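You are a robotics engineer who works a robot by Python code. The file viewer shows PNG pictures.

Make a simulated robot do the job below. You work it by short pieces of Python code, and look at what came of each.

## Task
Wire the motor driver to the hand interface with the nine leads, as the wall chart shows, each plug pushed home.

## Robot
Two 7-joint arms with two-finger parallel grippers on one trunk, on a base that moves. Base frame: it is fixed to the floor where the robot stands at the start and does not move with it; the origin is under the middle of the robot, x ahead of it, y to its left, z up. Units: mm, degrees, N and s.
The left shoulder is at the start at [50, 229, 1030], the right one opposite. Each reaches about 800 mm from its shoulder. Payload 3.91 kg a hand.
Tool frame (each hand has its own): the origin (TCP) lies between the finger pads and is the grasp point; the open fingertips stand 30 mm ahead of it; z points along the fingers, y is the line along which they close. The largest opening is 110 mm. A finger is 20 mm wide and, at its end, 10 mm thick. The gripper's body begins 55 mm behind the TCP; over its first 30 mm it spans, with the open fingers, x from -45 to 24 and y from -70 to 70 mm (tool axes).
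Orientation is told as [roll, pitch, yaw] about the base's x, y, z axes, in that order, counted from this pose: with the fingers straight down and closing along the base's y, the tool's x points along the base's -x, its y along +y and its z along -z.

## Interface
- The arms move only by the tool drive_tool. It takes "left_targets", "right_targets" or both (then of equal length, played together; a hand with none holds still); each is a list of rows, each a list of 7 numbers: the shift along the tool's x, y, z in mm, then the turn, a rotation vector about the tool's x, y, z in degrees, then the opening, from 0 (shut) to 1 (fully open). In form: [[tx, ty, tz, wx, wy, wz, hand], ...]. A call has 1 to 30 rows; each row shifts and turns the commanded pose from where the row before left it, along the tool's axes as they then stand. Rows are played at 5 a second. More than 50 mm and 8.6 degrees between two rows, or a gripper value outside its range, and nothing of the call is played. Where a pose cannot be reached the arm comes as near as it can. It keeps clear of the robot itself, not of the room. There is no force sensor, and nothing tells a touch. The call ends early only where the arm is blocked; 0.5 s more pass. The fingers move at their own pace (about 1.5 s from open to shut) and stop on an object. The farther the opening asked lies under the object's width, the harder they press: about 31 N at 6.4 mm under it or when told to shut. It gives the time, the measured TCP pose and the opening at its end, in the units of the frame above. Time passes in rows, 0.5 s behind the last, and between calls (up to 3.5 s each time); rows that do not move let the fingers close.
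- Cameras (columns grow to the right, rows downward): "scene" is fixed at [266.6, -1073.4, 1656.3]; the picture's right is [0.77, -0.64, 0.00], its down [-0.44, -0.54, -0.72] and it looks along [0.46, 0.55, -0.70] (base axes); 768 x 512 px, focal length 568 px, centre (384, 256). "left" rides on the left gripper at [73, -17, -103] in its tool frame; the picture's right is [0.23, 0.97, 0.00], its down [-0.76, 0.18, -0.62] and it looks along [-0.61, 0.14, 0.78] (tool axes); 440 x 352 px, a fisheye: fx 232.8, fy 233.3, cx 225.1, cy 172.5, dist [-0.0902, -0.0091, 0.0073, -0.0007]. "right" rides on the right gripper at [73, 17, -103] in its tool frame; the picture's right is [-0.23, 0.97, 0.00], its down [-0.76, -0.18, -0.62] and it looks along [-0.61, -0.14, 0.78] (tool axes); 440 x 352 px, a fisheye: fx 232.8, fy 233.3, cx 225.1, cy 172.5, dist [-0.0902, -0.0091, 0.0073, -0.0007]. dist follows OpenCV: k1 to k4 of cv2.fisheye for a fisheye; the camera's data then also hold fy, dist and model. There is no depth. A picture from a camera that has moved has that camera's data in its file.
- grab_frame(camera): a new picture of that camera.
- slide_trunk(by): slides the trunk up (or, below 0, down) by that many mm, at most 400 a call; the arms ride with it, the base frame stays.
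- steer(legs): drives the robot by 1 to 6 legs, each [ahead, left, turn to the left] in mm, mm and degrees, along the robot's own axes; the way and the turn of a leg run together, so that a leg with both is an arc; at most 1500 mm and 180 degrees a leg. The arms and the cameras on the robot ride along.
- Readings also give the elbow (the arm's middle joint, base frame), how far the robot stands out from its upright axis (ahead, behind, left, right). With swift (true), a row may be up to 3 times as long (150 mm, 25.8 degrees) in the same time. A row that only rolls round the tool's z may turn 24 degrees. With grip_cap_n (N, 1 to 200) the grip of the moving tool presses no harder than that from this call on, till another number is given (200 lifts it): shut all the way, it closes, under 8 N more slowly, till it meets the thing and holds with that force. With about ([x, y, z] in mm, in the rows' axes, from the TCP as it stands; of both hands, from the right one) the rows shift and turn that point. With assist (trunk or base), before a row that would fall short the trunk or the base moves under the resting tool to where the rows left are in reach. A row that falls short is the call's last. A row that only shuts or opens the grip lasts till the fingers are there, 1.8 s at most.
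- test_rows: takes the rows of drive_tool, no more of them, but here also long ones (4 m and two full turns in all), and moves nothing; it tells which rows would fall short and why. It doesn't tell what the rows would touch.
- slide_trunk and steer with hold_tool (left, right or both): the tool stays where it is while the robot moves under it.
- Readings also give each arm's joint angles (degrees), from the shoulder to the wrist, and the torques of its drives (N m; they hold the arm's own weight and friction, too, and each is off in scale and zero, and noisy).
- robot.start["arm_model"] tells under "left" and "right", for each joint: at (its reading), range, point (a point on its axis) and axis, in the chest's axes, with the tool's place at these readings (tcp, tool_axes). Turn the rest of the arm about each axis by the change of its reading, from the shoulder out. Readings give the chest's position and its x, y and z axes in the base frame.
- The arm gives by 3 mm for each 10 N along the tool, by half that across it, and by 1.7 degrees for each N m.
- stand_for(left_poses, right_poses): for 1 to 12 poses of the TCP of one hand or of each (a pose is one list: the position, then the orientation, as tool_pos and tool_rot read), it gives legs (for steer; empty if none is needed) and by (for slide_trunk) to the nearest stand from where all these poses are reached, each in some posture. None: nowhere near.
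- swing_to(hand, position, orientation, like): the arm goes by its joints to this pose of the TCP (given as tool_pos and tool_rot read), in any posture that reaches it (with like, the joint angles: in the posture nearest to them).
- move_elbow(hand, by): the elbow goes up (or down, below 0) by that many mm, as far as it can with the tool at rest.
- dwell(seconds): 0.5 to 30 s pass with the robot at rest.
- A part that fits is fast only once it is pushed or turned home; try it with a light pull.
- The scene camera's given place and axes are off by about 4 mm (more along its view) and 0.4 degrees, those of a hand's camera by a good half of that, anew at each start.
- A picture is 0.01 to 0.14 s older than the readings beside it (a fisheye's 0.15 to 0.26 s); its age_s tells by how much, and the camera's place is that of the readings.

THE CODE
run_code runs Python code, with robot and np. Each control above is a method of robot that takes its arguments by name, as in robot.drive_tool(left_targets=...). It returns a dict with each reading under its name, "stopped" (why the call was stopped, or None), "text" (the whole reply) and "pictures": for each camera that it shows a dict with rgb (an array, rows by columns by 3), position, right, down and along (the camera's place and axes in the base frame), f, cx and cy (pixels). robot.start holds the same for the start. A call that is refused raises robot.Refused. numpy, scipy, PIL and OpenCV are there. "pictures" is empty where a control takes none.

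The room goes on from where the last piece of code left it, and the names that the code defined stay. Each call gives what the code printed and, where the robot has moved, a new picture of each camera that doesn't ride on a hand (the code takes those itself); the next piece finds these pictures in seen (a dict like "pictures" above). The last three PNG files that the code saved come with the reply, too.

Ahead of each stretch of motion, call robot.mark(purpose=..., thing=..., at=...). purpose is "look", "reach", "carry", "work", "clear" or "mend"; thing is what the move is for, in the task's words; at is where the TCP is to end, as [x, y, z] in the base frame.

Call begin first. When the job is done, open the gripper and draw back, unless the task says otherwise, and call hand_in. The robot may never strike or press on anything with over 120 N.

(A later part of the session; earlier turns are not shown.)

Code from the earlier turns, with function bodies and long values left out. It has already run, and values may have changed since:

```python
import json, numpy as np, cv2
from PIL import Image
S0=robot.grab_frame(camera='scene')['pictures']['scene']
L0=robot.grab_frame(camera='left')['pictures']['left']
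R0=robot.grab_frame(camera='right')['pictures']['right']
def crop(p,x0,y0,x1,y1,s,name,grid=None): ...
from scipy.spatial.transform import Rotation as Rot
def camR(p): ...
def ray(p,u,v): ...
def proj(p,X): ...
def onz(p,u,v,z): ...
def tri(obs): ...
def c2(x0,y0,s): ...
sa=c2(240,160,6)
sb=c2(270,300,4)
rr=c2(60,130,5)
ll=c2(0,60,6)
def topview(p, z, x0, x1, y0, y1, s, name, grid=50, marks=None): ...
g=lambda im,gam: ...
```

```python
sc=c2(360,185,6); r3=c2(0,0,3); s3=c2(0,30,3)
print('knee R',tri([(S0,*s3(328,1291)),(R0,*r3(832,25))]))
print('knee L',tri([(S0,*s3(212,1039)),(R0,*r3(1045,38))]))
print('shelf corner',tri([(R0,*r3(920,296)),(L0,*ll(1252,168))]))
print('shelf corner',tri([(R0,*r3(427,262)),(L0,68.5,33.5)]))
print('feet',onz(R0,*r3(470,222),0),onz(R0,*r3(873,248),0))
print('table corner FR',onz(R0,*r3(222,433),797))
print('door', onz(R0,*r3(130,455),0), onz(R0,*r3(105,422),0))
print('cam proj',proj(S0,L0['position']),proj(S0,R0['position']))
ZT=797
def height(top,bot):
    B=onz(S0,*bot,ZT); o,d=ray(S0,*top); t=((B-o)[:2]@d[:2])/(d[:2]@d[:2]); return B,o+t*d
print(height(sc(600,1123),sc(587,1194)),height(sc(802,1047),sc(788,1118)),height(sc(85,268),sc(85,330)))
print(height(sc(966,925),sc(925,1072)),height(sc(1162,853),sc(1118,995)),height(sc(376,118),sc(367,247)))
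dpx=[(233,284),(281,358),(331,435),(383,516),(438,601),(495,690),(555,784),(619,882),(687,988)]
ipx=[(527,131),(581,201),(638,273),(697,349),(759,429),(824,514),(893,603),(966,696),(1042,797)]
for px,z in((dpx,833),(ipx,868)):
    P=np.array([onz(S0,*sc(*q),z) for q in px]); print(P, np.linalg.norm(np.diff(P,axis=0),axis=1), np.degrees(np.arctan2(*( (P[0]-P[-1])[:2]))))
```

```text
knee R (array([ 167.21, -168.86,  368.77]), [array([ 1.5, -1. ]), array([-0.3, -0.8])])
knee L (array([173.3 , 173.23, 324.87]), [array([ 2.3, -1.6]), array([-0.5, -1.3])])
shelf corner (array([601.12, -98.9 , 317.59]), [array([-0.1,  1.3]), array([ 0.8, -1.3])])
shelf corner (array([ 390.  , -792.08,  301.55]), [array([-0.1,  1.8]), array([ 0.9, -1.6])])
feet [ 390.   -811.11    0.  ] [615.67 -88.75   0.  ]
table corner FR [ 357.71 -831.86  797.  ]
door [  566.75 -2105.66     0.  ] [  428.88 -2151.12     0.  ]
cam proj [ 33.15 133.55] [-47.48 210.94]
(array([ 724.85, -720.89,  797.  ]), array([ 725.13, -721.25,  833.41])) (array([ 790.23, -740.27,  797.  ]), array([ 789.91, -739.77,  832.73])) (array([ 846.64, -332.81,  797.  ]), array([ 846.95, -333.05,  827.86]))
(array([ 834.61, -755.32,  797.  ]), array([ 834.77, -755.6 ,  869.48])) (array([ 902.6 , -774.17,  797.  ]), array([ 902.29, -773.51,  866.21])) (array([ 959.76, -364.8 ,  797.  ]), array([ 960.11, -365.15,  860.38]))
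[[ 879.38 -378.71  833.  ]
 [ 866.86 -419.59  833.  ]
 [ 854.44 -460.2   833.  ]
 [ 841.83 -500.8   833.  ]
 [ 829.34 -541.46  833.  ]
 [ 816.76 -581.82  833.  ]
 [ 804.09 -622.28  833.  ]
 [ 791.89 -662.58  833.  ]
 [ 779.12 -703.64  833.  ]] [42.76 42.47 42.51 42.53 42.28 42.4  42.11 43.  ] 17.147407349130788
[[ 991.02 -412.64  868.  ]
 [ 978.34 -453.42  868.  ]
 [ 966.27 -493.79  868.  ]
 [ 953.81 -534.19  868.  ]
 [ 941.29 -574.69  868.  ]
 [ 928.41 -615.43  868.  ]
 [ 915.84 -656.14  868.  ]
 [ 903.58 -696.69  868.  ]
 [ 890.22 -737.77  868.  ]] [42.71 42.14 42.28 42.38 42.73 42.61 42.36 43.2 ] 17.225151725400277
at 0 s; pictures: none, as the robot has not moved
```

```python
TH=np.radians(-17.2); O=np.array([616.8,-47.0,0]); EU=np.array([np.cos(TH),np.sin(TH),0]); EV=np.array([-np.sin(TH),np.cos(TH),0]); EZ=np.array([0,0,1.])
def T2B(u,v,z): return O+u*EU+v*EV+z*EZ
def B2T(X):
    X=np.asarray(X,float)-O; return np.stack([X@EU,X@EV,X[...,2]],-1)
R00=np.diag([-1.,1,-1])
def rpy2R(r): return Rot.from_euler('xyz',r,degrees=True).as_matrix()@R00
def R2rpy(R): return Rot.from_matrix(R@R00.T).as_euler('xyz',degrees=True)
AM=robot.start['arm_model']
def rod(a,t):
    K=np.array([[0,-a[2],a[1]],[a[2],0,-a[0]],[-a[1],a[0],0]]); return np.eye(3)+np.sin(t)*K+(1-np.cos(t))*K@K
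ARM={h:dict(at=np.array(AM[h]['at']),rng=np.array(AM[h]['range']),pt=np.array(AM[h]['point']),ax=np.array([np.array(a)/np.linalg.norm(a) for a in AM[h]['axis']]),tcp=np.array(AM[h]['tcp']),Rt=np.array(AM[h]['tool_axes']).T) for h in('left','right')}
def fk(h,q,full=False):
    A=ARM[h]; R=np.eye(3); t=np.zeros(3); pts=[];axs=[]
    for i in range(7):
        p=R@A['pt'][i]+t; a=R@A['ax'][i]; pts.append(p);axs.append(a)
        Q=rod(a,np.radians(q[i]-A['at'][i])); R=Q@R; t=Q@(t-p)+p
    P=R@A['tcp']+t; Rt=R@A['Rt']
    return (P,Rt,np.array(pts),np.array(axs)) if full else (P,Rt)
def ik(h,P,R,q0,it=60,center=0.0,marg=2):
    A=ARM[h]; q=np.array(q0,float); lo=A['rng'][:,0]+marg; hi=A['rng'][:,1]-marg
    for k in range(it):
        p,r,pts,axs=fk(h,q,True)
        e=np.r_[(P-p)/200,Rot.from_matrix(R@r.T).as_rotvec()]
        J=np.vstack([np.cross(axs,p-pts).T/200,axs.T])
        if np.linalg.norm(e)<1e-3 and (center==0 or k>it-10): break
        w=np.ones(7)
        for rep in range(2):
            Jw=J*w; Ji=Jw.T@np.linalg.inv(Jw@Jw.T+2e-3*np.eye(6)); dq=Ji@e
            if center and k<it-10:
                x=(q-(lo+hi)/2)/((hi-lo)/2); dq+= (np.eye(7)-Ji@Jw)@(-center*x**5*w)
            dq*=w
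            bl=((q<=lo+1e-6)&(dq<0))|((q>=hi-1e-6)&(dq>0))
            if not bl.any(): break
            w[bl]=0
        m=np.abs(dq).max(); dq*=min(1,.35/max(m,1e-9)); q=np.clip(q+np.degrees(dq),lo,hi)
    p,r=fk(h,q); return q,np.linalg.norm(P-p)+200*np.linalg.norm(Rot.from_matrix(R@r.T).as_rotvec())
print(fk('left',np.zeros(7),True)[2], fk('left',np.zeros(7))); print(fk('right',np.zeros(7)))
for h in ARM:
    q=np.zeros(7)
    for e in (2,10,20,40,90):
        q[3]=e; pts=fk(h,q,True)[2]; print(h,e,np.linalg.norm(pts[5]-pts[1]))
def topT(p,z,u0,u1,v0,v1,s,name,grid=50,marks=None,gam=1):
    vs=np.arange(v1,v0,-1/s); us=np.arange(u1,u0,-1/s)
    V,U=np.meshgrid(vs,us); P=O+U[...,None]*EU+V[...,None]*EV+z*EZ
    uv=proj(p,P).astype(np.float32)
    im=cv2.remap(p['rgb'],uv[...,0],uv[...,1],cv2.INTER_CUBIC)
    if gam!=1: im=g(im,gam)
    if grid:
        ov=im.copy(); gu=np.arange(np.ceil(u0/grid)*grid,u1,grid); gv=np.arange(np.ceil(v0/grid)*grid,v1,grid)
        for x in gu: r=int(round((u1-x)*s)); cv2.line(ov,(0,r),(im.shape[1],r),(0,255,255),1)
        for y in gv: c=int(round((v1-y)*s)); cv2.line(ov,(c,0),(c,im.shape[0]),(0,255,255),1)
        im=cv2.addWeighted(im,.85,ov,.15,0)
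        for x in gu: cv2.putText(im,str(int(x)),(2,int((u1-x)*s)-2),0,.4,(255,255,0),1)
        for y in gv: cv2.putText(im,str(int(y)),(int((v1-y)*s)+2,12),0,.4,(255,255,0),1)
    if marks is not None:
        for m in marks: cv2.drawMarker(im,(int((v1-m[1])*s),int((u1-m[0])*s)),(255,0,255),cv2.MARKER_CROSS,8,1)
    if name: Image.fromarray(im).save(name)
    return im
topT(S0,804,-20,600,-860,20,1.7,'a.png',gam=.75)
print(B2T([0,0,0]),B2T(S0['position']))
```

```text
[[  50.    164.6     0.  ]
 [  50.    229.      0.  ]
 [  49.99  229.02  -93.05]
 [  69.97  229.03 -309.97]
 [  49.87  229.04 -406.02]
 [  49.92  229.11 -610.01]
 [  49.92  229.03 -665.01]] (array([  49.84,  229.07, -800.01]), array([[-1.,  0., -0.],
       [ 0.,  1., -0.],
       [ 0., -0., -1.]]))
(array([  50.  , -229.  , -799.89]), array([[-1.,  0.,  0.],
       [ 0.,  1.,  0.],
       [-0.,  0., -1.]]))
left 2 610.6183831789804
left 10 611.179620192634
left 20 607.6960704488458
left 40 586.9196539072451
left 90 459.69112920176735
right 2 610.4944666320471
right 10 611.0606665857441
right 20 607.5841616003664
right 40 586.8244296246266
right 90 459.649668491531
[-603.11 -137.49    0.  ] [  -31.02 -1084.05  1656.3 ]
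at 0 s; pictures: a.png
```

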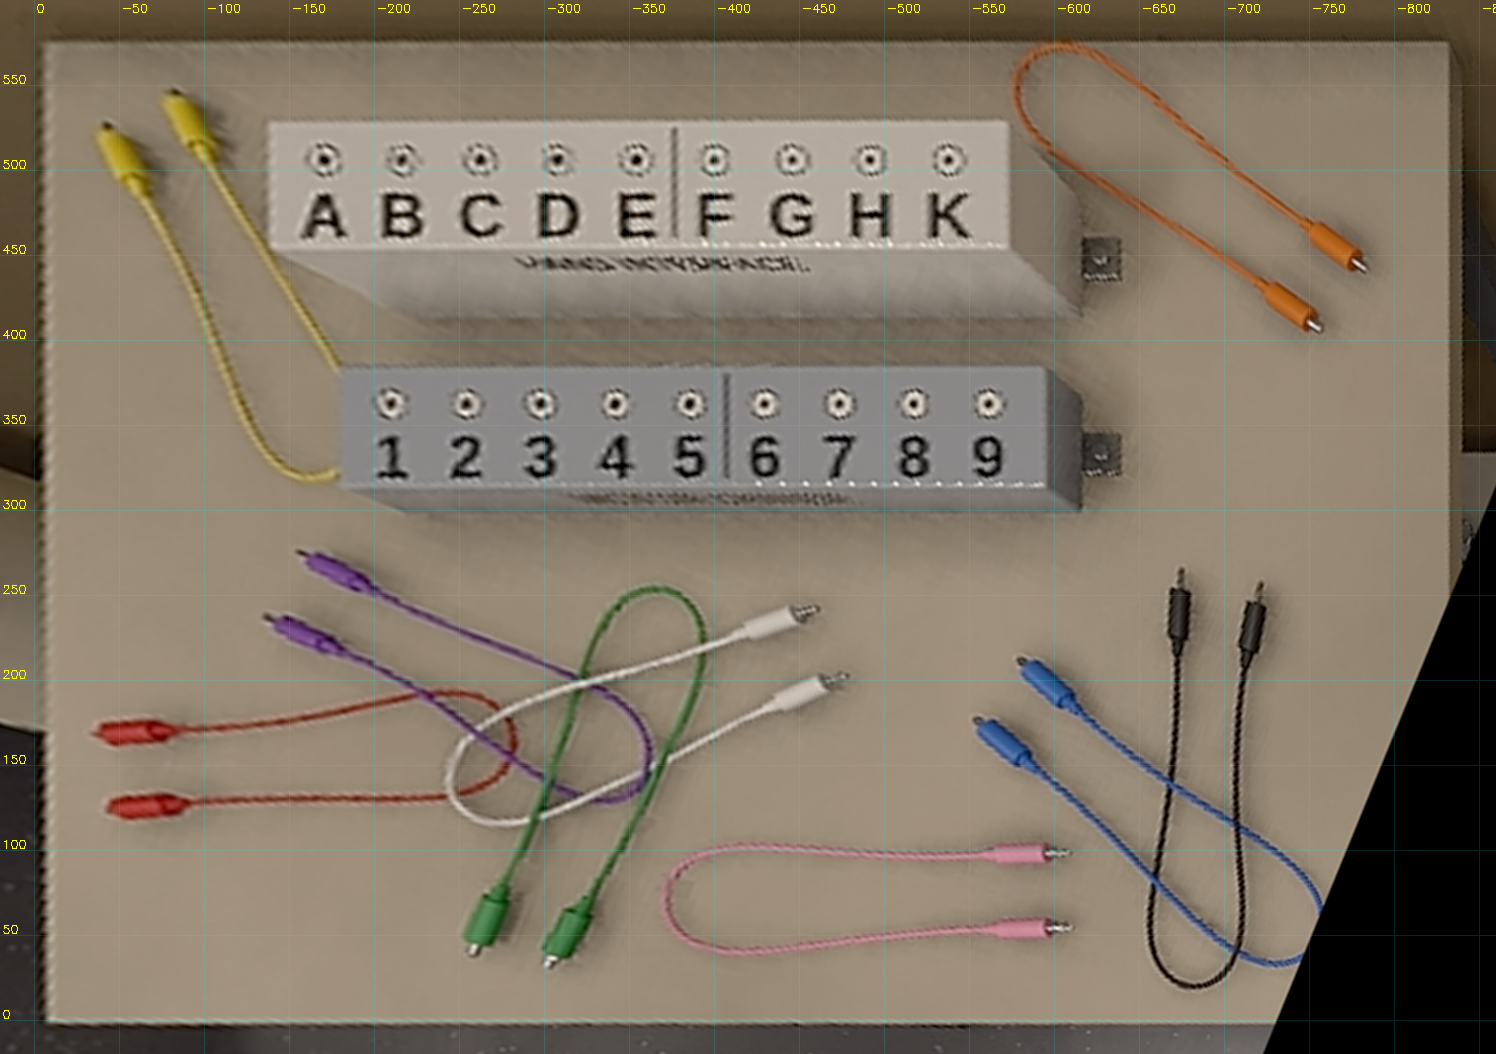

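```python
PL=dict(red=[(169,-55,92),(126,-62,92)],purple=[(263,-175,66),(227,-157,65)],yellow=[(507,-50,27),(527,-89,30)],green=[(58,-266,160),(50,-313,153)],white=[(233,-434,-72),(192,-451,-70)],pink=[(98,-580,-90),(54,-581,-90)],blue=[(197,-593,48),(162,-568,48)],black=[(238,-673,-2),(232,-716,-8)],orange=[(419,-741,-122),(454,-766,-122)])
def hd(h): h=np.radians(h); return np.cos(h)*EU+np.sin(h)*EV
def toolR(d,n,al):
    a=np.radians(al); z=np.cos(a)*d+np.sin(a)*n; x=np.sin(a)*d-np.cos(a)*n; return np.array([x,np.cross(z,x),z]).T
def Gpt(al,dl=5.5):
    a=np.radians(al); return np.array([-10+dl*np.cos(a),0,30-dl*np.sin(a)])
def pickpose(u,v,h,al=45,z=804):
    R=toolR(hd(h),-EZ,al); return T2B(u,v,z)-R@Gpt(al),R
def inspose(u,v,z,h,al=45):
    R=toolR(-EZ,hd(h),al); return T2B(u,v,z+16)-R@Gpt(al),R
SK={**{str(i+1):(349,-239-42.5*i,833) for i in range(9)},**{c:(465.6,-239-42.5*i,868) for i,c in enumerate('ABCDEFGHK')}}
def chest(st): # u,v,heading(table),z
    a=TH+np.radians(st[2]); return T2B(st[0],st[1],st[3]),rod(EZ,a)
rs=np.random.RandomState(0)
def okpost(h,q,C,Rc):
    p,r,pts,_=fk(h,q,True); sg=1 if h=='left' else -1
    el=pts[3]; 
    if sg*el[1]<190 and el[0]<230: return False
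    W=B2T(C+pts@Rc.T)
    if W[3][2]<880 and W[3][0]>-60 and -890<W[3][1]<60: return False
    if pts[5][0]<230 and abs(pts[5][1])<230: return False
    return True
def sols(h,P,R,st,n=14):
    C,Rc=chest(st); Pl=Rc.T@(P-C); Rl=Rc.T@R; A=ARM[h]; out=[]
    if np.linalg.norm(Pl-190*Rl[:,2]-A['pt'][1])>609: return out
    for i in range(n):
        q0=np.array([rs.uniform(0,100),rs.uniform(0,90),rs.uniform(-90,90),rs.uniform(30,110),rs.uniform(-150,150),rs.uniform(-100,100),rs.uniform(-160,160)])
        q,e=ik(h,Pl,Rl,q0,it=50,center=.3)
        if e<1 and okpost(h,q,C,Rc): out.append((min((q-A['rng'][:,0]).min(),(A['rng'][:,1]-q).min()),q))
    out.sort(key=lambda t:-t[0]); return out
import time; t0=time.time()
for st in [(-250,-380,0,1130)]:
    print(st)
    for c in PL:
        for pl in PL[c][:1]:
            for h in ('left','right'):
                s_=sols(h,*pickpose(*pl),st,8); print(c,h,(round(s_[0][0]),s_[0][1].round()) if s_ else None)
    for k in 'AEK159':
        for h in ('left','right'):
            print(k,h,[ (ph,round(s_[0][0])) for ph in(-60,-30,0,30,60) for s_ in [sols(h,*inspose(*SK[k],ph),st,4)] if s_])
print(time.time()-t0)
```

```text
(-250, -380, 0, 1130)
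red left None
red right None
purple left (16, array([  84.,   20., -113.,   89.,   55.,  -99.,  -39.]))
purple right (22, array([  66.,   -1.,  -89.,   68., -117.,   38.,    6.]))
yellow left (28, array([  73.,   18.,  -89.,   30.,   45.,  -44., -119.]))
yellow right None
green left (17, array([  81.,   21., -109.,   89.,  -65.,   98., -133.]))
green right (23, array([ 69.,   0., -93.,  70., -64.,  82., -95.]))
white left (50, array([  67.,   27.,  -90.,   94., -107.,   36.,   -6.]))
white right (11, array([  84.,   -7., -115.,   68.,   71., -104.,  -30.]))
pink left None
pink right (15, array([  93.,   16., -127.,  109.,   84., -100.,    5.]))
blue left None
blue right (27, array([  49.,   72.,  -76.,  117., -111.,   28.,   -3.]))
black left None
black right (24, array([  41.,   67.,  -68.,  120.,   19.,  -57., -108.]))
orange left None
orange right None
A left [(-60, 30), (-30, 53), (0, 46), (30, 30)]
A right []
E left [(-60, 19), (-30, 25), (0, 18)]
E right [(-30, 6), (0, 29), (30, 39), (60, 29)]
K left []
K right [(-30, 28), (0, 53), (30, 33), (60, 23)]
1 left [(-60, 33), (-30, 47), (0, 40), (30, 30), (60, 24)]
1 right [(0, 9), (30, 23), (60, 28)]
5 left [(-60, 7), (-30, 43), (0, 31), (30, 12)]
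5 right [(-60, 5), (-30, 4), (0, 37), (30, 27), (60, 41)]
9 left [(-60, 16), (-30, 11)]
9 right [(-60, 26), (0, 42), (30, 43), (60, 56)]
8.892929077148438
at 0 s; pictures: none, as the robot has not moved
```

```python
t0=time.time()
for z,u in ((1130,-250),(1200,-220)):
  for v in (-150,-220,-290,-450,-520):
    st=(u,v,0,z); line=f'{st}: '
    for c in PL:
        if c=='orange': continue
        r_=[]
        for h in ('left','right'):
            m=[ (round(s_[0][0]) if s_ else '-') for pl in PL[c] for s_ in [sols(h,*pickpose(*pl),st,5)]]
            r_.append(h[0].upper()+'/'.join(map(str,m)))
        line+=f' {c} '+' '.join(r_)+';'
    print(line)
print(time.time()-t0)
```

```text
(-250, -150, 0, 1130):  red L11/12 R2/40; purple L-/8 R49/41; yellow L-/- R-/-; green L-/- R-/28; white L8/7 R15/13; pink L-/- R8/13; blue L-/- R57/42; black L-/- R46/24;
(-250, -220, 0, 1130):  red L13/14 R23/36; purple L12/- R47/39; yellow L-/- R-/-; green L14/4 R27/37; white L22/17 R14/14; pink L-/- R4/6; blue L-/- R45/35; black L-/- R38/41;
(-250, -290, 0, 1130):  red L3/14 R21/24; purple L-/15 R19/35; yellow L26/- R-/-; green L16/12 R28/30; white L35/34 R14/15; pink L13/13 R12/11; blue L-/- R35/10; black L-/- R30/32;
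(-250, -450, 0, 1130):  red L11/9 R-/-; purple L19/14 R7/6; yellow L18/- R-/-; green L15/16 R9/23; white L33/29 R3/-; pink L39/31 R14/16; blue L-/- R25/18; black L-/- R23/-;
(-250, -520, 0, 1130):  red L15/10 R-/-; purple L18/16 R-/-; yellow L-/- R-/-; green L13/- R-/9; white L35/34 R-/-; pink L31/23 R-/12; blue L2/- R25/20; black L12/7 R25/23;
(-220, -150, 0, 1200):  red L-/12 R44/43; purple L-/8 R51/37; yellow L-/- R-/-; green L-/- R32/34; white L7/6 R16/19; pink L-/- R12/20; blue L-/- R59/45; black L-/- R53/57;
(-220, -220, 0, 1200):  red L13/- R33/36; purple L12/- R42/26; yellow L18/- R-/-; green L15/3 R34/39; white L14/21 R14/13; pink L-/- R15/16; blue L-/- R20/39; black L-/- R24/45;
(-220, -290, 0, 1200):  red L-/- R20/23; purple L14/13 R37/30; yellow L30/- R-/-; green L20/17 R37/31; white L35/25 R13/-; pink L13/13 R-/6; blue L-/- R39/31; black L-/- R10/36;
(-220, -450, 0, 1200):  red L17/16 R-/-; purple L20/20 R6/5; yellow L24/- R-/-; green L20/- R8/23; white L47/38 R3/-; pink L24/28 R3/11; blue L-/- R29/23; black L-/- R-/26;
(-220, -520, 0, 1200):  red L22/16 R-/-; purple L21/25 R-/-; yellow L-/- R-/-; green L-/- R-/8; white L46/35 R-/-; pink L35/28 R-/11; blue L-/6 R29/24; black L11/6 R-/27;
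45.049089431762695
at 0 s; pictures: none, as the robot has not moved
```

```python
t0=time.time()
for st in [(-210,-300,0,1170),(-220,-280,20,1170),(-230,-250,35,1170),(-230,-400,35,1150),(-230,-520,35,1130),(-230,-600,35,1130)]:
    line=f'{st}: '
    for c in PL:
        r_=[]
        for h in ('left','right'):
            m=[ (round(s_[0][0]) if s_ else '-') for pl in PL[c] for s_ in [sols(h,*pickpose(*pl),st,5)]]
            r_.append(h[0].upper()+'/'.join(map(str,m)))
        line+=f' {c} '+' '.join(r_)+';'
    print(line)
print(time.time()-t0)
acc=[robot.grab_frame(camera='scene')['pictures']['scene']['rgb'].astype(float) for i in range(10)]
S0['rgb']=np.mean(acc,0).astype(np.uint8)
crop(g(S0['rgb'],.7),290,248,390,318,13,'a.png')
```

```text
(-210, -300, 0, 1170):  red L14/14 R20/23; purple L14/14 R34/25; yellow L40/24 R-/-; green L21/- R37/38; white L36/30 R14/-; pink L15/15 R12/11; blue L-/- R32/24; black L-/- R27/10; orange L-/- R-/-;
(-220, -280, 20, 1170):  red L11/13 R35/-; purple L3/8 R38/15; yellow L-/- R-/-; green L2/- R37/29; white L9/11 R4/-; pink L-/- R5/-; blue L-/- R29/22; black L-/- R23/27; orange L-/- R-/-;
(-230, -250, 35, 1170):  red L-/3 R32/25; purple L-/- R25/21; yellow L-/- R50/48; green L-/- R25/19; white L-/- R8/-; pink L-/- R7/2; blue L-/- R29/29; black L-/- R26/34; orange L-/- R-/-;
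(-230, -400, 35, 1150):  red L18/- R37/33; purple L2/10 R40/37; yellow L-/- R-/-; green L-/- R38/27; white L8/10 R12/2; pink L-/- R-/-; blue L-/- R12/6; black L-/- R7/10; orange L-/- R31/-;
(-230, -520, 35, 1130):  red L14/17 R23/24; purple L2/24 R23/41; yellow L-/- R-/-; green L5/6 R38/43; white L23/29 R-/13; pink L17/20 R16/18; blue L-/- R-/-; black L-/- R-/-; orange L-/- R24/-;
(-230, -600, 35, 1130):  red L33/29 R-/-; purple L25/29 R29/25; yellow L-/- R-/-; green L6/- R31/42; white L29/36 R7/9; pink L30/30 R-/18; blue L-/- R2/-; black L-/- R3/-; orange L-/- R15/-;
34.66160845756531
at 0 s; pictures: a.png
```

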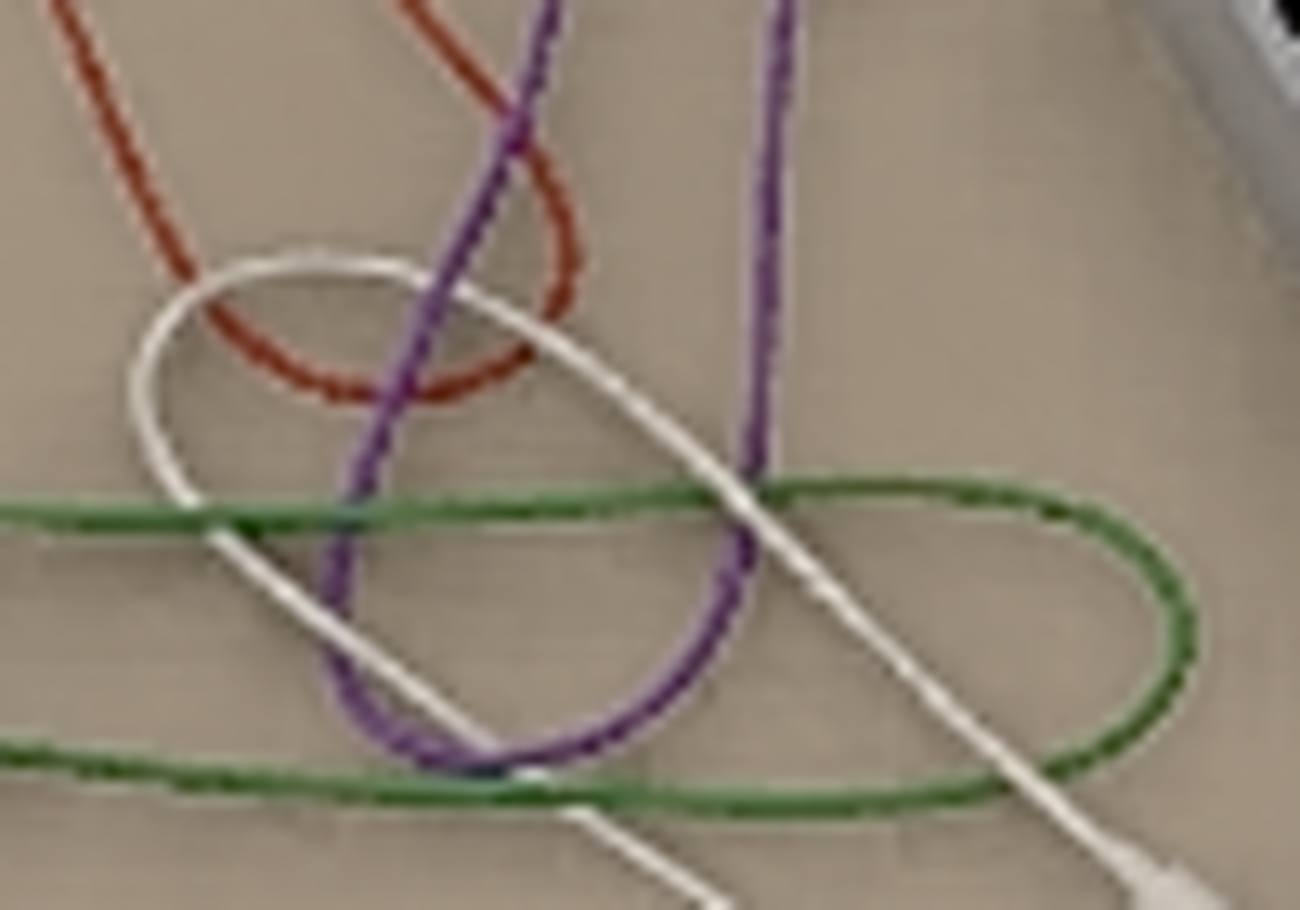

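```python
def pose(r,h): return np.array(r[h+'_tool_pos'],float),rpy2R(r[h+'_tool_rot'])
def toolview(p,P,R,plane,val,a0,a1,b0,b1,s,name,gam=.6,grid=10):
    A,B=np.meshgrid(np.arange(a0,a1,1/s),np.arange(b0,b1,1/s)); V=np.full_like(A,val)
    L={'y':np.stack([A,V,B],-1),'x':np.stack([V,A,B],-1)}[plane]
    uv=proj(p,P+L@R.T).astype(np.float32); im=g(cv2.remap(p['rgb'],uv[...,0],uv[...,1],cv2.INTER_CUBIC),gam)
    ov=im.copy()
    for a in np.arange(np.ceil(a0/grid)*grid,a1,grid): cv2.line(ov,(int((a-a0)*s),0),(int((a-a0)*s),9999),(0,255,255),1)
    for b in np.arange(np.ceil(b0/grid)*grid,b1,grid): cv2.line(ov,(0,int((b-b0)*s)),(9999,int((b-b0)*s)),(0,255,255),1)
    im=cv2.addWeighted(im,.85,ov,.15,0)
    for a in np.arange(np.ceil(a0/grid)*grid,a1,grid): cv2.putText(im,str(int(a)),(int((a-a0)*s)+2,12),0,.35,(255,255,0),1)
    for b in np.arange(np.ceil(b0/grid)*grid,b1,grid): cv2.putText(im,str(int(b)),(2,int((b-b0)*s)-2),0,.35,(255,255,0),1)
    Image.fromarray(im).save(name)
P,R=pose(robot.start,'right')
toolview(S0,P,R,'y',-30,-100,100,-230,60,4,'a.png',gam=.5)
toolview(R0,P,R,'x',10,-100,100,-60,50,6,'b.png')
toolview(S0,P,R,'y',-62,-60,60,-80,50,7,'c.png',gam=.5)
```

```text
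at 0 s; pictures: a.png, b.png, c.png
```

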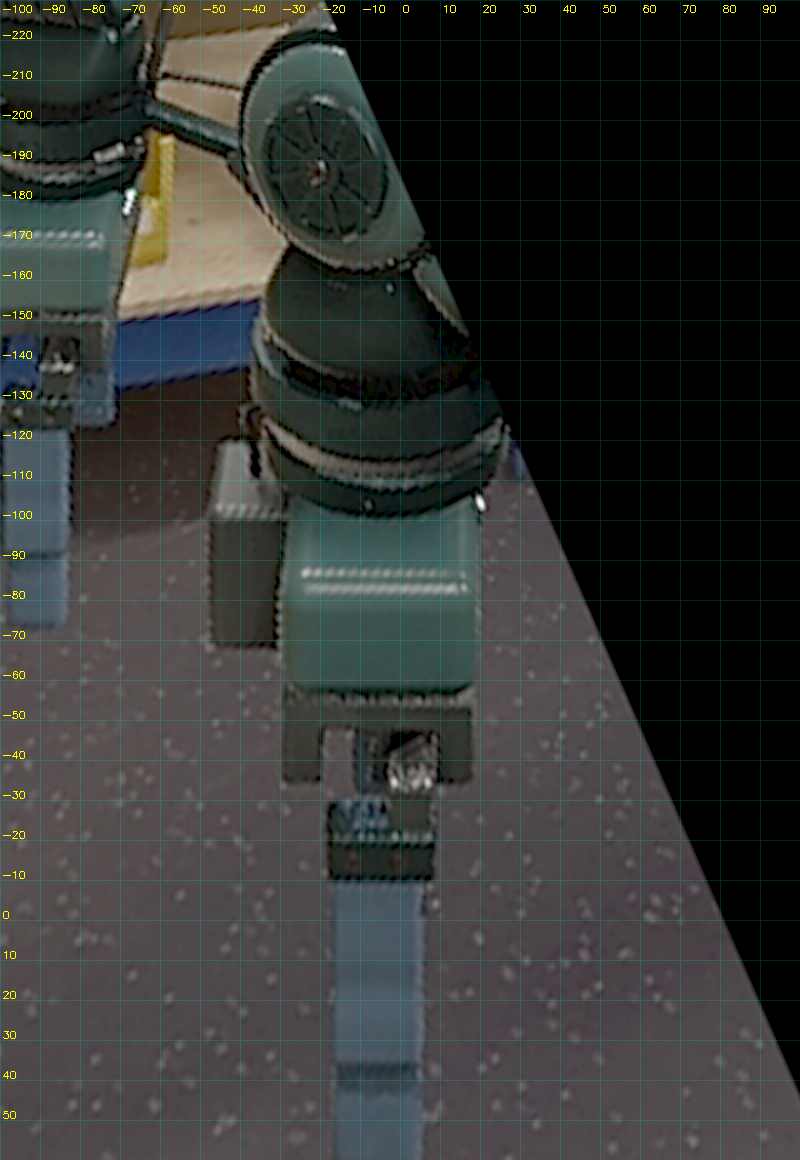

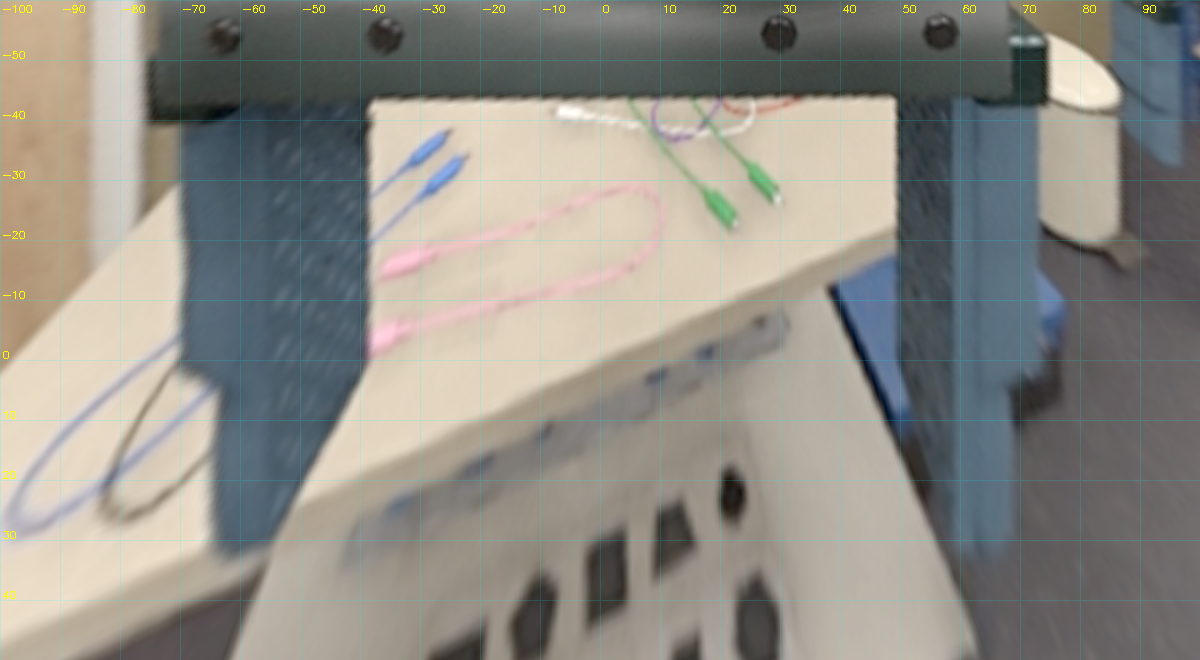

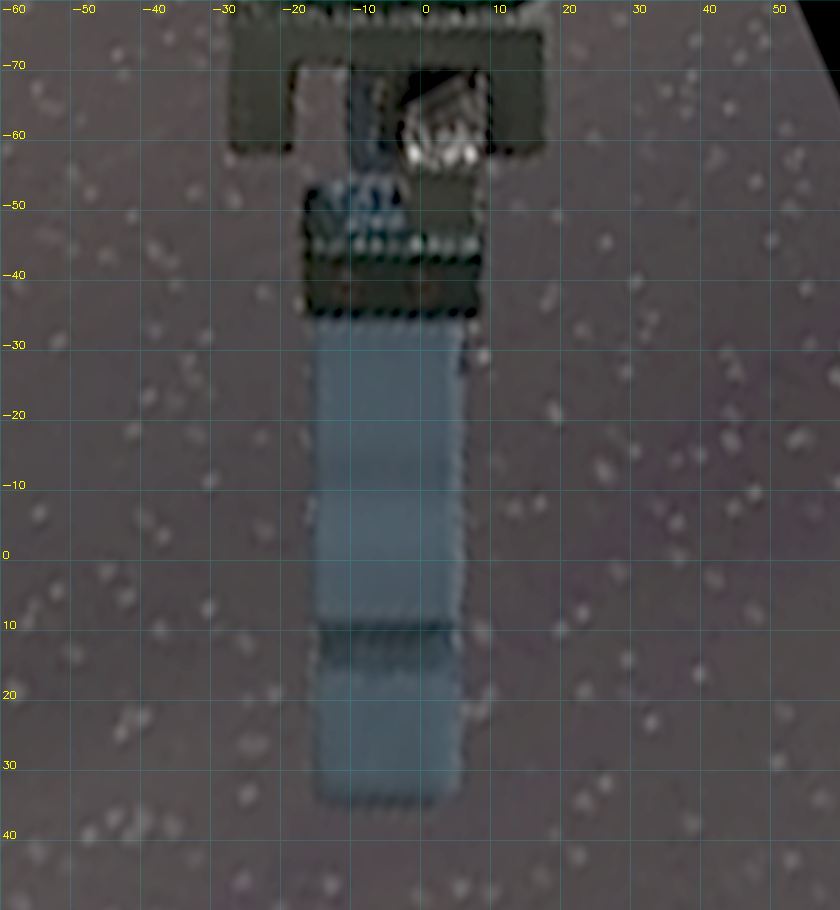

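```python
from scipy.spatial.transform import Slerp, RotationSpline
from scipy.interpolate import CubicSpline, PchipInterpolator
ST={'r':robot.start}
def upd(r):
    if r.get('stopped'): print('STOPPED:',r['stopped'])
    ST['r']={**ST['r'],**r}; return r
def cur(h): return pose(ST['r'],h)
def qcur(h): return np.array(ST['r'][h+'_joint angles'],float)
def gap(h): return ST['r'][h+'_finger_gap']
def chestnow(): return np.array(ST['r']['chest position'],float),None
def legto(u,v,hdg):
    x,y,th=ST['r']['robot x, y, heading']; T=T2B(u,v,0); ph=np.radians(hdg+np.degrees(TH)-th)
    d=rod(EZ,-np.radians(th)-ph/2)@np.array([T[0]-x,T[1]-y,0])/np.sinc(ph/2/np.pi)
    return [float(d[0]),float(d[1]),float(np.degrees(ph))]
def ang(Ra,Rb): return np.degrees(np.linalg.norm(Rot.from_matrix(Ra.T@Rb).as_rotvec()))
def mkpath(keys,vmax=40,wmax=8.0,G=np.zeros(3),ease=True):
    """keys: list of (P,R) of the TCP; smooth path through them for tool point G; returns list of poses, one per row"""
    Ps=np.array([k[0]+k[1]@G for k in keys]); Rs=Rot.from_matrix(np.array([k[1] for k in keys]))
    seg=[max(np.linalg.norm(Ps[i+1]-Ps[i])/vmax,ang(keys[i][1],keys[i+1][1])/wmax,.3) for i in range(len(keys)-1)]
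    t=np.r_[0,np.cumsum(seg)]; fp=PchipInterpolator(t,Ps); fr=Slerp(t,Rs)
    tt=np.linspace(0,t[-1],600); Rr=fr(tt); Pp=fp(tt)-Rr.apply(G)
    ds=np.maximum(np.linalg.norm(np.diff(Pp,axis=0),axis=1)/vmax,np.degrees((Rr[:-1].inv()*Rr[1:]).magnitude())/wmax)+1e-9
    s=np.r_[0,np.cumsum(ds)]; L=s[-1]
    n=max(1,int(np.ceil(L+(1.0 if ease else 0))))
    w=np.ones(n)
    if ease and n>=3: w[0]=.55;w[-1]=.45
    if w.sum()<L: w=np.ones(n)
    ti=np.interp(np.cumsum(w)/w.sum()*L,s,tt); ti=np.clip(ti,0,t[-1])
    return [(fp(x)-fr(x).apply(G),fr(x).as_matrix()) for x in ti]
def torows(start,path,grip):
    rows=[];P,R=start
    gs=grip if np.ndim(grip) else [grip]*len(path)
    for (p,r),gg in zip(path,gs):
        rows.append([*map(float,R.T@(p-P)),*map(float,np.degrees(Rot.from_matrix(R.T@r).as_rotvec())),float(gg)]); P,R=p,r
    return rows
def simq(h,path,st,q0,show=4):
    C,Rc=chest(st); q=np.array(q0,float)
    for i,(P,R) in enumerate(path):
        q,e=ik(h,Rc.T@(P-C),Rc.T@R,q,it=22,center=.15)
        if i%show==0 or i==len(path)-1 or e>1:
            pts=fk(h,q,True)[2]; print(i,q.round(),round(e,1),'elb',B2T(C+Rc@pts[3]).round(),'wr',B2T(C+Rc@pts[5]).round())
    return q
def up(p,dz): return (p[0]+EZ*dz,p[1])
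def back(p,d): return (p[0]-p[1][:,2]*d,p[1])
for stB in [(-230,-450,35,1130),(-220,-450,40,1130)]:
    C,Rc=chest(stB); p,r=fk('right',qcur('right')); s0=(C+Rc@p,Rc@r)
    pk=pickpose(419,-741,-122,48)
    q=simq('right',mkpath([s0,up(pk,60),pk]),stB,qcur('right'))
    print('carry'); ip=inspose(*SK['E'],40,48)
    q=simq('right',mkpath([pk,up(pk,90),up(ip,40),ip]),stB,q)
    print('2nd'); pk2=pickpose(454,-766,-110,48)
    q=simq('right',mkpath([ip,up(ip,80),up(pk2,120),pk2]),stB,q)
```

```text
0 [  14.  122.   17.  102.  -49.  112. -160.] 0.0 elb [  72. -834. 1300.] wr [ 240. -614. 1417.]
2 [   6.  117.   14.   97.  -59.  113. -170.] 6.5 elb [ 101. -831. 1278.] wr [ 304. -627. 1367.]
3 [   7.  113.   10.   95.  -65.  113. -170.] 37.0 elb [ 108. -838. 1258.] wr [ 329. -651. 1340.]
4 [   1.  111.   12.   93.  -70.  113. -170.] 52.9 elb [ 122. -835. 1245.] wr [ 351. -651. 1309.]
5 [  -8.  106.   19.   91.  -77.  113. -170.] 66.8 elb [ 138. -833. 1220.] wr [ 372. -654. 1278.]
6 [ -20.  107.   25.   90.  -81.  113. -170.] 85.2 elb [ 152. -822. 1215.] wr [ 388. -638. 1242.]
7 [ -52.  101.   59.   88.  -93.  113. -170.] 105.1 elb [ 168. -819. 1167.] wr [ 401. -633. 1204.]
8 [ -45.  101.   43.   87.  -95.  113. -170.] 126.2 elb [ 165. -821. 1171.] wr [ 409. -645. 1165.]
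9 [ -44.  120.   16.   87.  -79.   93. -170.] 138.9 elb [ 198. -754. 1232.] wr [ 411. -592. 1094.]
10 [ -64.  113.   40.   84.  -94.  101. -170.] 139.1 elb [ 207. -765. 1175.] wr [ 417. -585. 1056.]
11 [ -64.  109.   42.   87. -104.   98. -170.] 147.7 elb [ 197. -784. 1166.] wr [ 406. -601. 1053.]
12 [ -64.  114.   31.   80.  -99.   89. -170.] 149.6 elb [ 209. -761. 1175.] wr [ 421. -615. 1020.]
13 [ -64.  114.   29.   80. -100.   86. -170.] 160.9 elb [ 209. -761. 1174.] wr [ 420. -618. 1015.]
carry
0 [ -64.  114.   32.   81. -100.   90. -170.] 148.1 elb [ 207. -765. 1173.] wr [ 419. -612. 1024.]
1 [ -64.  108.   43.   88. -105.   99. -170.] 149.9 elb [ 194. -788. 1164.] wr [ 402. -599. 1057.]
2 [ -64.  112.   41.   86.  -97.  101. -170.] 144.7 elb [ 203. -772. 1172.] wr [ 408. -585. 1054.]
3 [ -15.   95.   11.   80. -105.  111. -170.] 279.4 elb [ 141. -846. 1154.] wr [ 419. -734. 1141.]
4 [ -21.   94.   17.   81.  -99.  108. -170.] 253.2 elb [ 142. -847. 1147.] wr [ 418. -730. 1128.]
5 [ -19.   93.   17.   84.  -99.  102. -170.] 231.8 elb [ 141. -847. 1146.] wr [ 410. -715. 1135.]
6 [ -64.  108.   53.   90.  -94.   87. -170.] 73.9 elb [ 193. -788. 1167.] wr [ 400. -578. 1109.]
7 [ -61.  105.   53.   91.  -94.   82. -170.] 65.3 elb [ 186. -798. 1167.] wr [ 399. -591. 1126.]
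8 [ -64.  110.   54.   91.  -90.   73. -170.] 29.4 elb [ 200. -777. 1173.] wr [ 396. -556. 1119.]
9 [ -64.  112.   54.   91.  -88.   65. -170.] 8.8 elb [ 204. -769. 1176.] wr [ 395. -545. 1118.]
12 [ -47.  128.   20.   98.  -94.   22. -141.] 0.0 elb [ 209. -714. 1251.] wr [ 359. -510. 1088.]
15 [ -61.  122.   30.  100. -145.   21.  -98.] 0.0 elb [ 221. -730. 1197.] wr [ 339. -515. 1024.]
2nd
0 [ -56.  122.   27.  102. -139.   20. -102.] 0.0 elb [ 215. -731. 1213.] wr [ 339. -515. 1046.]
4 [ -44.  123.   27.   95.  -79.   40. -165.] 0.0 elb [ 199. -740. 1246.] wr [ 376. -521. 1141.]
5 [ -64.  112.   59.   92.  -90.   63. -170.] 5.7 elb [ 204. -769. 1179.] wr [ 388. -533. 1150.]
6 [ -47.  113.   38.   92.  -87.   65. -170.] 39.7 elb [ 192. -775. 1210.] wr [ 391. -556. 1158.]
7 [ -54.  107.   51.   93.  -96.   78. -170.] 69.0 elb [ 185. -796. 1181.] wr [ 390. -577. 1159.]
8 [ -38.  110.   28.   94.  -92.   77. -170.] 87.9 elb [ 177. -797. 1208.] wr [ 388. -591. 1150.]
9 [ -12.  111.    3.   88.  -93.   79. -170.] 221.0 elb [ 144. -821. 1235.] wr [ 401. -671. 1196.]
10 [ -12.  115.   -2.   86.  -93.   78. -170.] 244.5 elb [ 142. -812. 1255.] wr [ 405. -677. 1201.]
11 [ -13.  121.   -6.   85.  -93.   77. -170.] 272.2 elb [ 141. -797. 1277.] wr [ 408. -677. 1206.]
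12 [ -16.  126.   -9.   85.  -93.   76. -170.] 303.9 elb [ 143. -777. 1297.] wr [ 410. -670. 1210.]
13 [ -20.  128.  -10.   83.  -93.   76. -170.] 315.8 elb [ 151. -762. 1302.] wr [ 416. -667. 1198.]
14 [ -27.  129.  -10.   82.  -93.   74. -170.] 308.3 elb [ 167. -748. 1293.] wr [ 424. -664. 1163.]
15 [ -35.  130.   -9.   81.  -93.   68. -170.] 294.0 elb [ 186. -733. 1278.] wr [ 430. -664. 1117.]
16 [ -44.  130.   -9.   78.  -93.   62. -170.] 283.8 elb [ 203. -717. 1259.] wr [ 434. -666. 1074.]
17 [ -48.  131.   -9.   77.  -93.   60. -170.] 278.8 elb [ 211. -710. 1249.] wr [ 435. -668. 1053.]
0 [  16.  122.   15.  103.  -49.  112. -160.] 0.0 elb [ 111. -809. 1300.] wr [ 261. -577. 1417.]
2 [  15.  118.    6.  100.  -59.  113. -170.] 10.0 elb [ 127. -814. 1277.] wr [ 316. -599. 1367.]
3 [  14.  114.    4.  100.  -64.  113. -170.] 31.3 elb [ 138. -817. 1260.] wr [ 336. -604. 1337.]
4 [  12.  111.    2.   99.  -70.  113. -170.] 51.6 elb [ 148. -817. 1244.] wr [ 354. -606. 1305.]
5 [   8.  108.    1.   98.  -75.  113. -170.] 70.8 elb [ 159. -815. 1229.] wr [ 372. -606. 1271.]
6 [   2.  105.    3.   97.  -81.  113. -170.] 88.5 elb [ 171. -811. 1214.] wr [ 388. -604. 1234.]
7 [   7.  108.  -12.   88.  -77.  101. -170.] 111.6 elb [ 162. -815. 1223.] wr [ 420. -662. 1208.]
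8 [ -23.   91.   27.   93.  -99.  113. -170.] 124.5 elb [ 182. -816. 1138.] wr [ 414. -625. 1157.]
9 [ -16.  117.  -14.   84.  -72.   91. -170.] 156.6 elb [ 188. -769. 1257.] wr [ 440. -658. 1137.]
10 [ -26.  121.  -15.   83.  -72.   85. -170.] 177.2 elb [ 203. -746. 1259.] wr [ 444. -659. 1102.]
11 [ -36.  124.  -15.   82.  -72.   79. -170.] 193.7 elb [ 220. -718. 1257.] wr [ 445. -654. 1069.]
12 [ -44.  127.  -15.   81.  -72.   71. -170.] 197.5 elb [ 234. -697. 1247.] wr [ 444. -651. 1037.]
13 [ -47.  128.  -15.   80.  -72.   68. -170.] 199.7 elb [ 240. -688. 1241.] wr [ 444. -650. 1023.]
carry
0 [ -43.  127.  -15.   81.  -72.   71. -170.] 196.8 elb [ 233. -695. 1251.] wr [ 444. -649. 1042.]
1 [ -35.  126.  -16.   82.  -72.   77. -170.] 192.5 elb [ 219. -714. 1263.] wr [ 445. -650. 1076.]
2 [ -28.  124.  -16.   83.  -72.   82. -170.] 184.2 elb [ 206. -732. 1269.] wr [ 444. -653. 1102.]
3 [ -25.  124.  -17.   86.  -72.   77. -170.] 158.5 elb [ 201. -737. 1273.] wr [ 436. -647. 1110.]
4 [ -22.  124.  -16.   88.  -72.   72. -170.] 136.7 elb [ 195. -742. 1277.] wr [ 429. -638. 1118.]
5 [ -19.  122.  -15.   90.  -72.   69. -170.] 125.5 elb [ 190. -753. 1274.] wr [ 424. -633. 1127.]
6 [ -17.  116.   -9.   91.  -75.   69. -170.] 104.0 elb [ 190. -769. 1253.] wr [ 421. -621. 1131.]
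7 [ -16.  112.   -6.   93.  -78.   69. -170.] 100.1 elb [ 189. -783. 1233.] wr [ 415. -616. 1126.]
8 [ -44.  102.   34.   96.  -90.   73. -170.] 23.5 elb [ 208. -782. 1173.] wr [ 401. -558. 1120.]
9 [ -50.  102.   42.   96.  -89.   67. -170.] 2.6 elb [ 213. -777. 1169.] wr [ 399. -547. 1118.]
12 [ -37.  120.   11.  105. -103.   25. -136.] 0.0 elb [ 221. -726. 1246.] wr [ 359. -510. 1088.]
15 [ -53.  112.   23.  107. -147.   24. -100.] 0.0 elb [ 232. -742. 1189.] wr [ 339. -515. 1024.]
2nd
0 [ -46.  112.   19.  108. -141.   25. -105.] 0.0 elb [ 227. -746. 1201.] wr [ 339. -515. 1046.]
4 [ -29.  117.   13.  101.  -83.   41. -161.] 0.0 elb [ 209. -747. 1247.] wr [ 376. -521. 1141.]
6 [ -39.  103.   35.   98.  -92.   71. -170.] 23.4 elb [ 207. -782. 1182.] wr [ 393. -547. 1154.]
7 [ -10.  111.   -3.   96.  -85.   68. -170.] 97.0 elb [ 181. -792. 1233.] wr [ 401. -599. 1163.]
8 [   5.   98.   -3.   92.  -98.   86. -170.] 155.3 elb [ 176. -818. 1173.] wr [ 414. -636. 1183.]
9 [ -19.  110.    4.   98.  -91.   79. -170.] 103.9 elb [ 194. -782. 1223.] wr [ 395. -575. 1136.]
10 [  -1.  110.   -7.   88.  -96.   83. -170.] 208.8 elb [ 171. -803. 1231.] wr [ 425. -646. 1199.]
11 [  -3.  113.   -9.   85.  -96.   84. -170.] 245.1 elb [ 169. -797. 1246.] wr [ 431. -655. 1204.]
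12 [  -5.  116.  -11.   84.  -96.   85. -170.] 279.9 elb [ 169. -787. 1262.] wr [ 435. -658. 1208.]
13 [  -8.  119.  -12.   83.  -96.   86. -170.] 311.3 elb [ 172. -776. 1274.] wr [ 439. -656. 1209.]
14 [ -14.  121.  -12.   82.  -96.   84. -170.] 320.0 elb [ 182. -761. 1276.] wr [ 445. -648. 1186.]
15 [ -23.  123.  -12.   82.  -96.   76. -170.] 320.7 elb [ 197. -740. 1276.] wr [ 450. -640. 1148.]
16 [ -32.  127.  -12.   81.  -96.   67. -170.] 327.3 elb [ 213. -714. 1274.] wr [ 454. -631. 1114.]
17 [ -36.  129.  -13.   81.  -96.   63. -170.] 336.6 elb [ 220. -697. 1275.] wr [ 454. -622. 1102.]
at 0 s; pictures: none, as the robot has not moved
```

```python
r=robot.test_rows(left_targets=[[0,0,-100,0,0,0,1],[0,0,0,0,0,170,1],[0,0,0,0,0,170,1]])
print(r)
for stB in [(-220,-680,-40,1130),(-220,-620,-40,1130)]:
    C,Rc=chest(stB); p,r=fk('left',qcur('left')); s0=(C+Rc@p,Rc@r)
    pk=pickpose(419,-741,-122,48)
    print([ (round(m),q.round()) for m,q in sols('left',*pk,stB,10)])
    print([ (round(m),q.round()) for m,q in sols('left',*pickpose(454,-766,-110,48),stB,10)])
    line=f'{stB}: '
    for c in PL:
        r_=[]
        for h in ('left','right'):
            m=[ (round(s_[0][0]) if s_ else '-') for pl in PL[c] for s_ in [sols(h,*pickpose(*pl),stB,5)]]
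            r_.append(h[0].upper()+'/'.join(map(str,m)))
        line+=f' {c} '+' '.join(r_)+';'
    print(line)
```

```text
{'stopped': None, 'text': 'left hand would fall short: row 2, 3 (row 2: joint 6, 7 at its end (1 is at the shoulder); short by 1.0 mm and 109.0 degrees; another posture of the arm reaches the last pose; with assist the robot looks for a place from which the rows are in reach)', 'left hand would fall short': 'row 2, 3 (row 2: joint 6, 7 at its end (1 is at the shoulder); short by 1.0 mm and 109.0 degrees; another posture of the arm reaches the last pose; with assist the robot looks for a place from which the rows are in reach)', 'pictures': {}}
[(43, array([ 69.,  57., -86.,  56., -48.,  72., -98.])), (41, array([ 65.,  56., -79.,  56., -52.,  74., -96.])), (37, array([ 56.,  55., -62.,  56., -63.,  78., -93.])), (32, array([ 50.,  52., -48.,  56., 108., -83.,  89.])), (29, array([ 47.,  50., -39.,  56., 102., -86.,  90.])), (15, array([  84.,    5.,  116.,   56.,  -75., -100.,   35.])), (14, array([  83.,    5.,  115.,   56.,  -74., -101.,   35.]))]
[(48, array([ 67.,  53., -81.,  51., -51.,  67., -88.])), (45, array([ 60.,  52., -66.,  51., -61.,  70., -86.])), (42, array([ 56.,  50., -57.,  51., -67.,  73., -84.])), (41, array([ 55.,  50., -54.,  51., 111., -74.,  96.])), (40, array([ 54.,  49., -51.,  51., 108., -75.,  96.])), (21, array([  83.,    6.,  115.,   51.,  112.,   94., -132.]))]
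(-220, -680, -40, 1130):  red L33/33 R-/-; purple L30/28 R-/-; yellow L-/31 R-/-; green L29/19 R-/-; white L30/22 R-/-; pink L3/- R-/-; blue L2/- R5/-; black L-/7 R-/5; orange L42/27 R-/-;
[(40, array([ 64.,  47., -72.,  50., -59.,  75., -92.])), (39, array([ 62.,  47., -68.,  50., -62.,  76., -91.])), (37, array([ 59.,  46., -61.,  50., -67.,  78., -90.])), (36, array([ 59.,  45., -59.,  50., 112., -79.,  90.])), (33, array([ 55.,  43., -49.,  50., 104., -82.,  91.])), (16, array([ 81.,   1., 110.,  50., -66., -99.,  44.])), (15, array([  79.,    0.,  107.,   50.,  -63., -100.,   45.]))]
[(41, array([ 60.,  41., -55.,  43., -73.,  73., -82.])), (41, array([ 67.,  43., -76.,  43., -56.,  67., -85.])), (41, array([ 59.,  40., -53.,  43., -75.,  74., -82.])), (41, array([ 59.,  40., -52.,  43., -75.,  74., -82.])), (40, array([ 58.,  40., -50.,  43., -78.,  75., -82.])), (25, array([  81.,    3.,  113.,   43.,  116.,   90., -123.])), (25, array([  81.,    3.,  113.,   43.,  116.,   90., -123.])), (20, array([ 76.,   2.,  98.,  43., -49., -95.,  60.])), (17, array([ 72.,   1.,  88.,  43., -38., -98.,  63.]))]
(-220, -620, -40, 1130):  red L27/28 R-/-; purple L23/20 R-/-; yellow L37/53 R-/-; green L21/13 R-/-; white L23/14 R-/-; pink L-/- R-/-; blue L11/11 R14/14; black L12/15 R9/14; orange L40/- R-/-;
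at 0 s; pictures: scene
```

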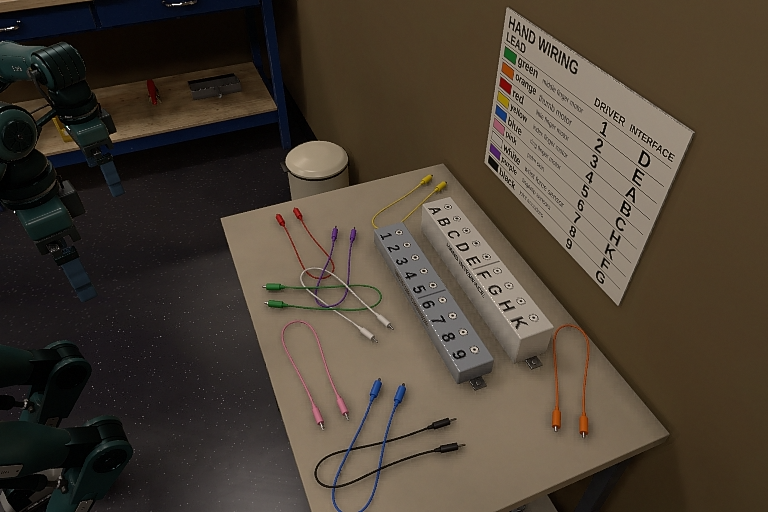

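```python
for px in (825,905,1030,1100): print(onz(R0,*r3(px,45),385))
toolview(S0,np.array([0,0,0.]),np.array([[1,0,0],[0,1,0],[0,0,-1.]]),'y',-169,-250,350,-750,0,1.5,'a.png',gam=.5,grid=50)
for z in (280,310,340): print(z,B2T(onz(R0,*r3(427,262),z)),B2T(onz(R0,*r3(920,296),z)),B2T(onz(L0,*ll(1252,168),z)),B2T(onz(L0,68.5,33.5,z)))
```

```text
[ 199.8  -187.62  385.  ]
[205.01 -82.72 385.  ]
[196.   109.25 385.  ]
[178.29 242.51 385.  ]
280 [   1.59 -785.81  280.  ] [  6.06 -39.44 280.  ] [ 18.12 -50.67 280.  ] [  19.11 -796.99  280.  ]
310 [  -7.74 -774.77  310.  ] [ -3.41 -51.69 310.  ] [  8.87 -53.47 310.  ] [   9.83 -774.37  310.  ]
340 [ -17.07 -763.73  340.  ] [-12.88 -63.94 340.  ] [ -0.38 -56.27 340.  ] [   0.54 -751.76  340.  ]
at 0 s; pictures: a.png
```

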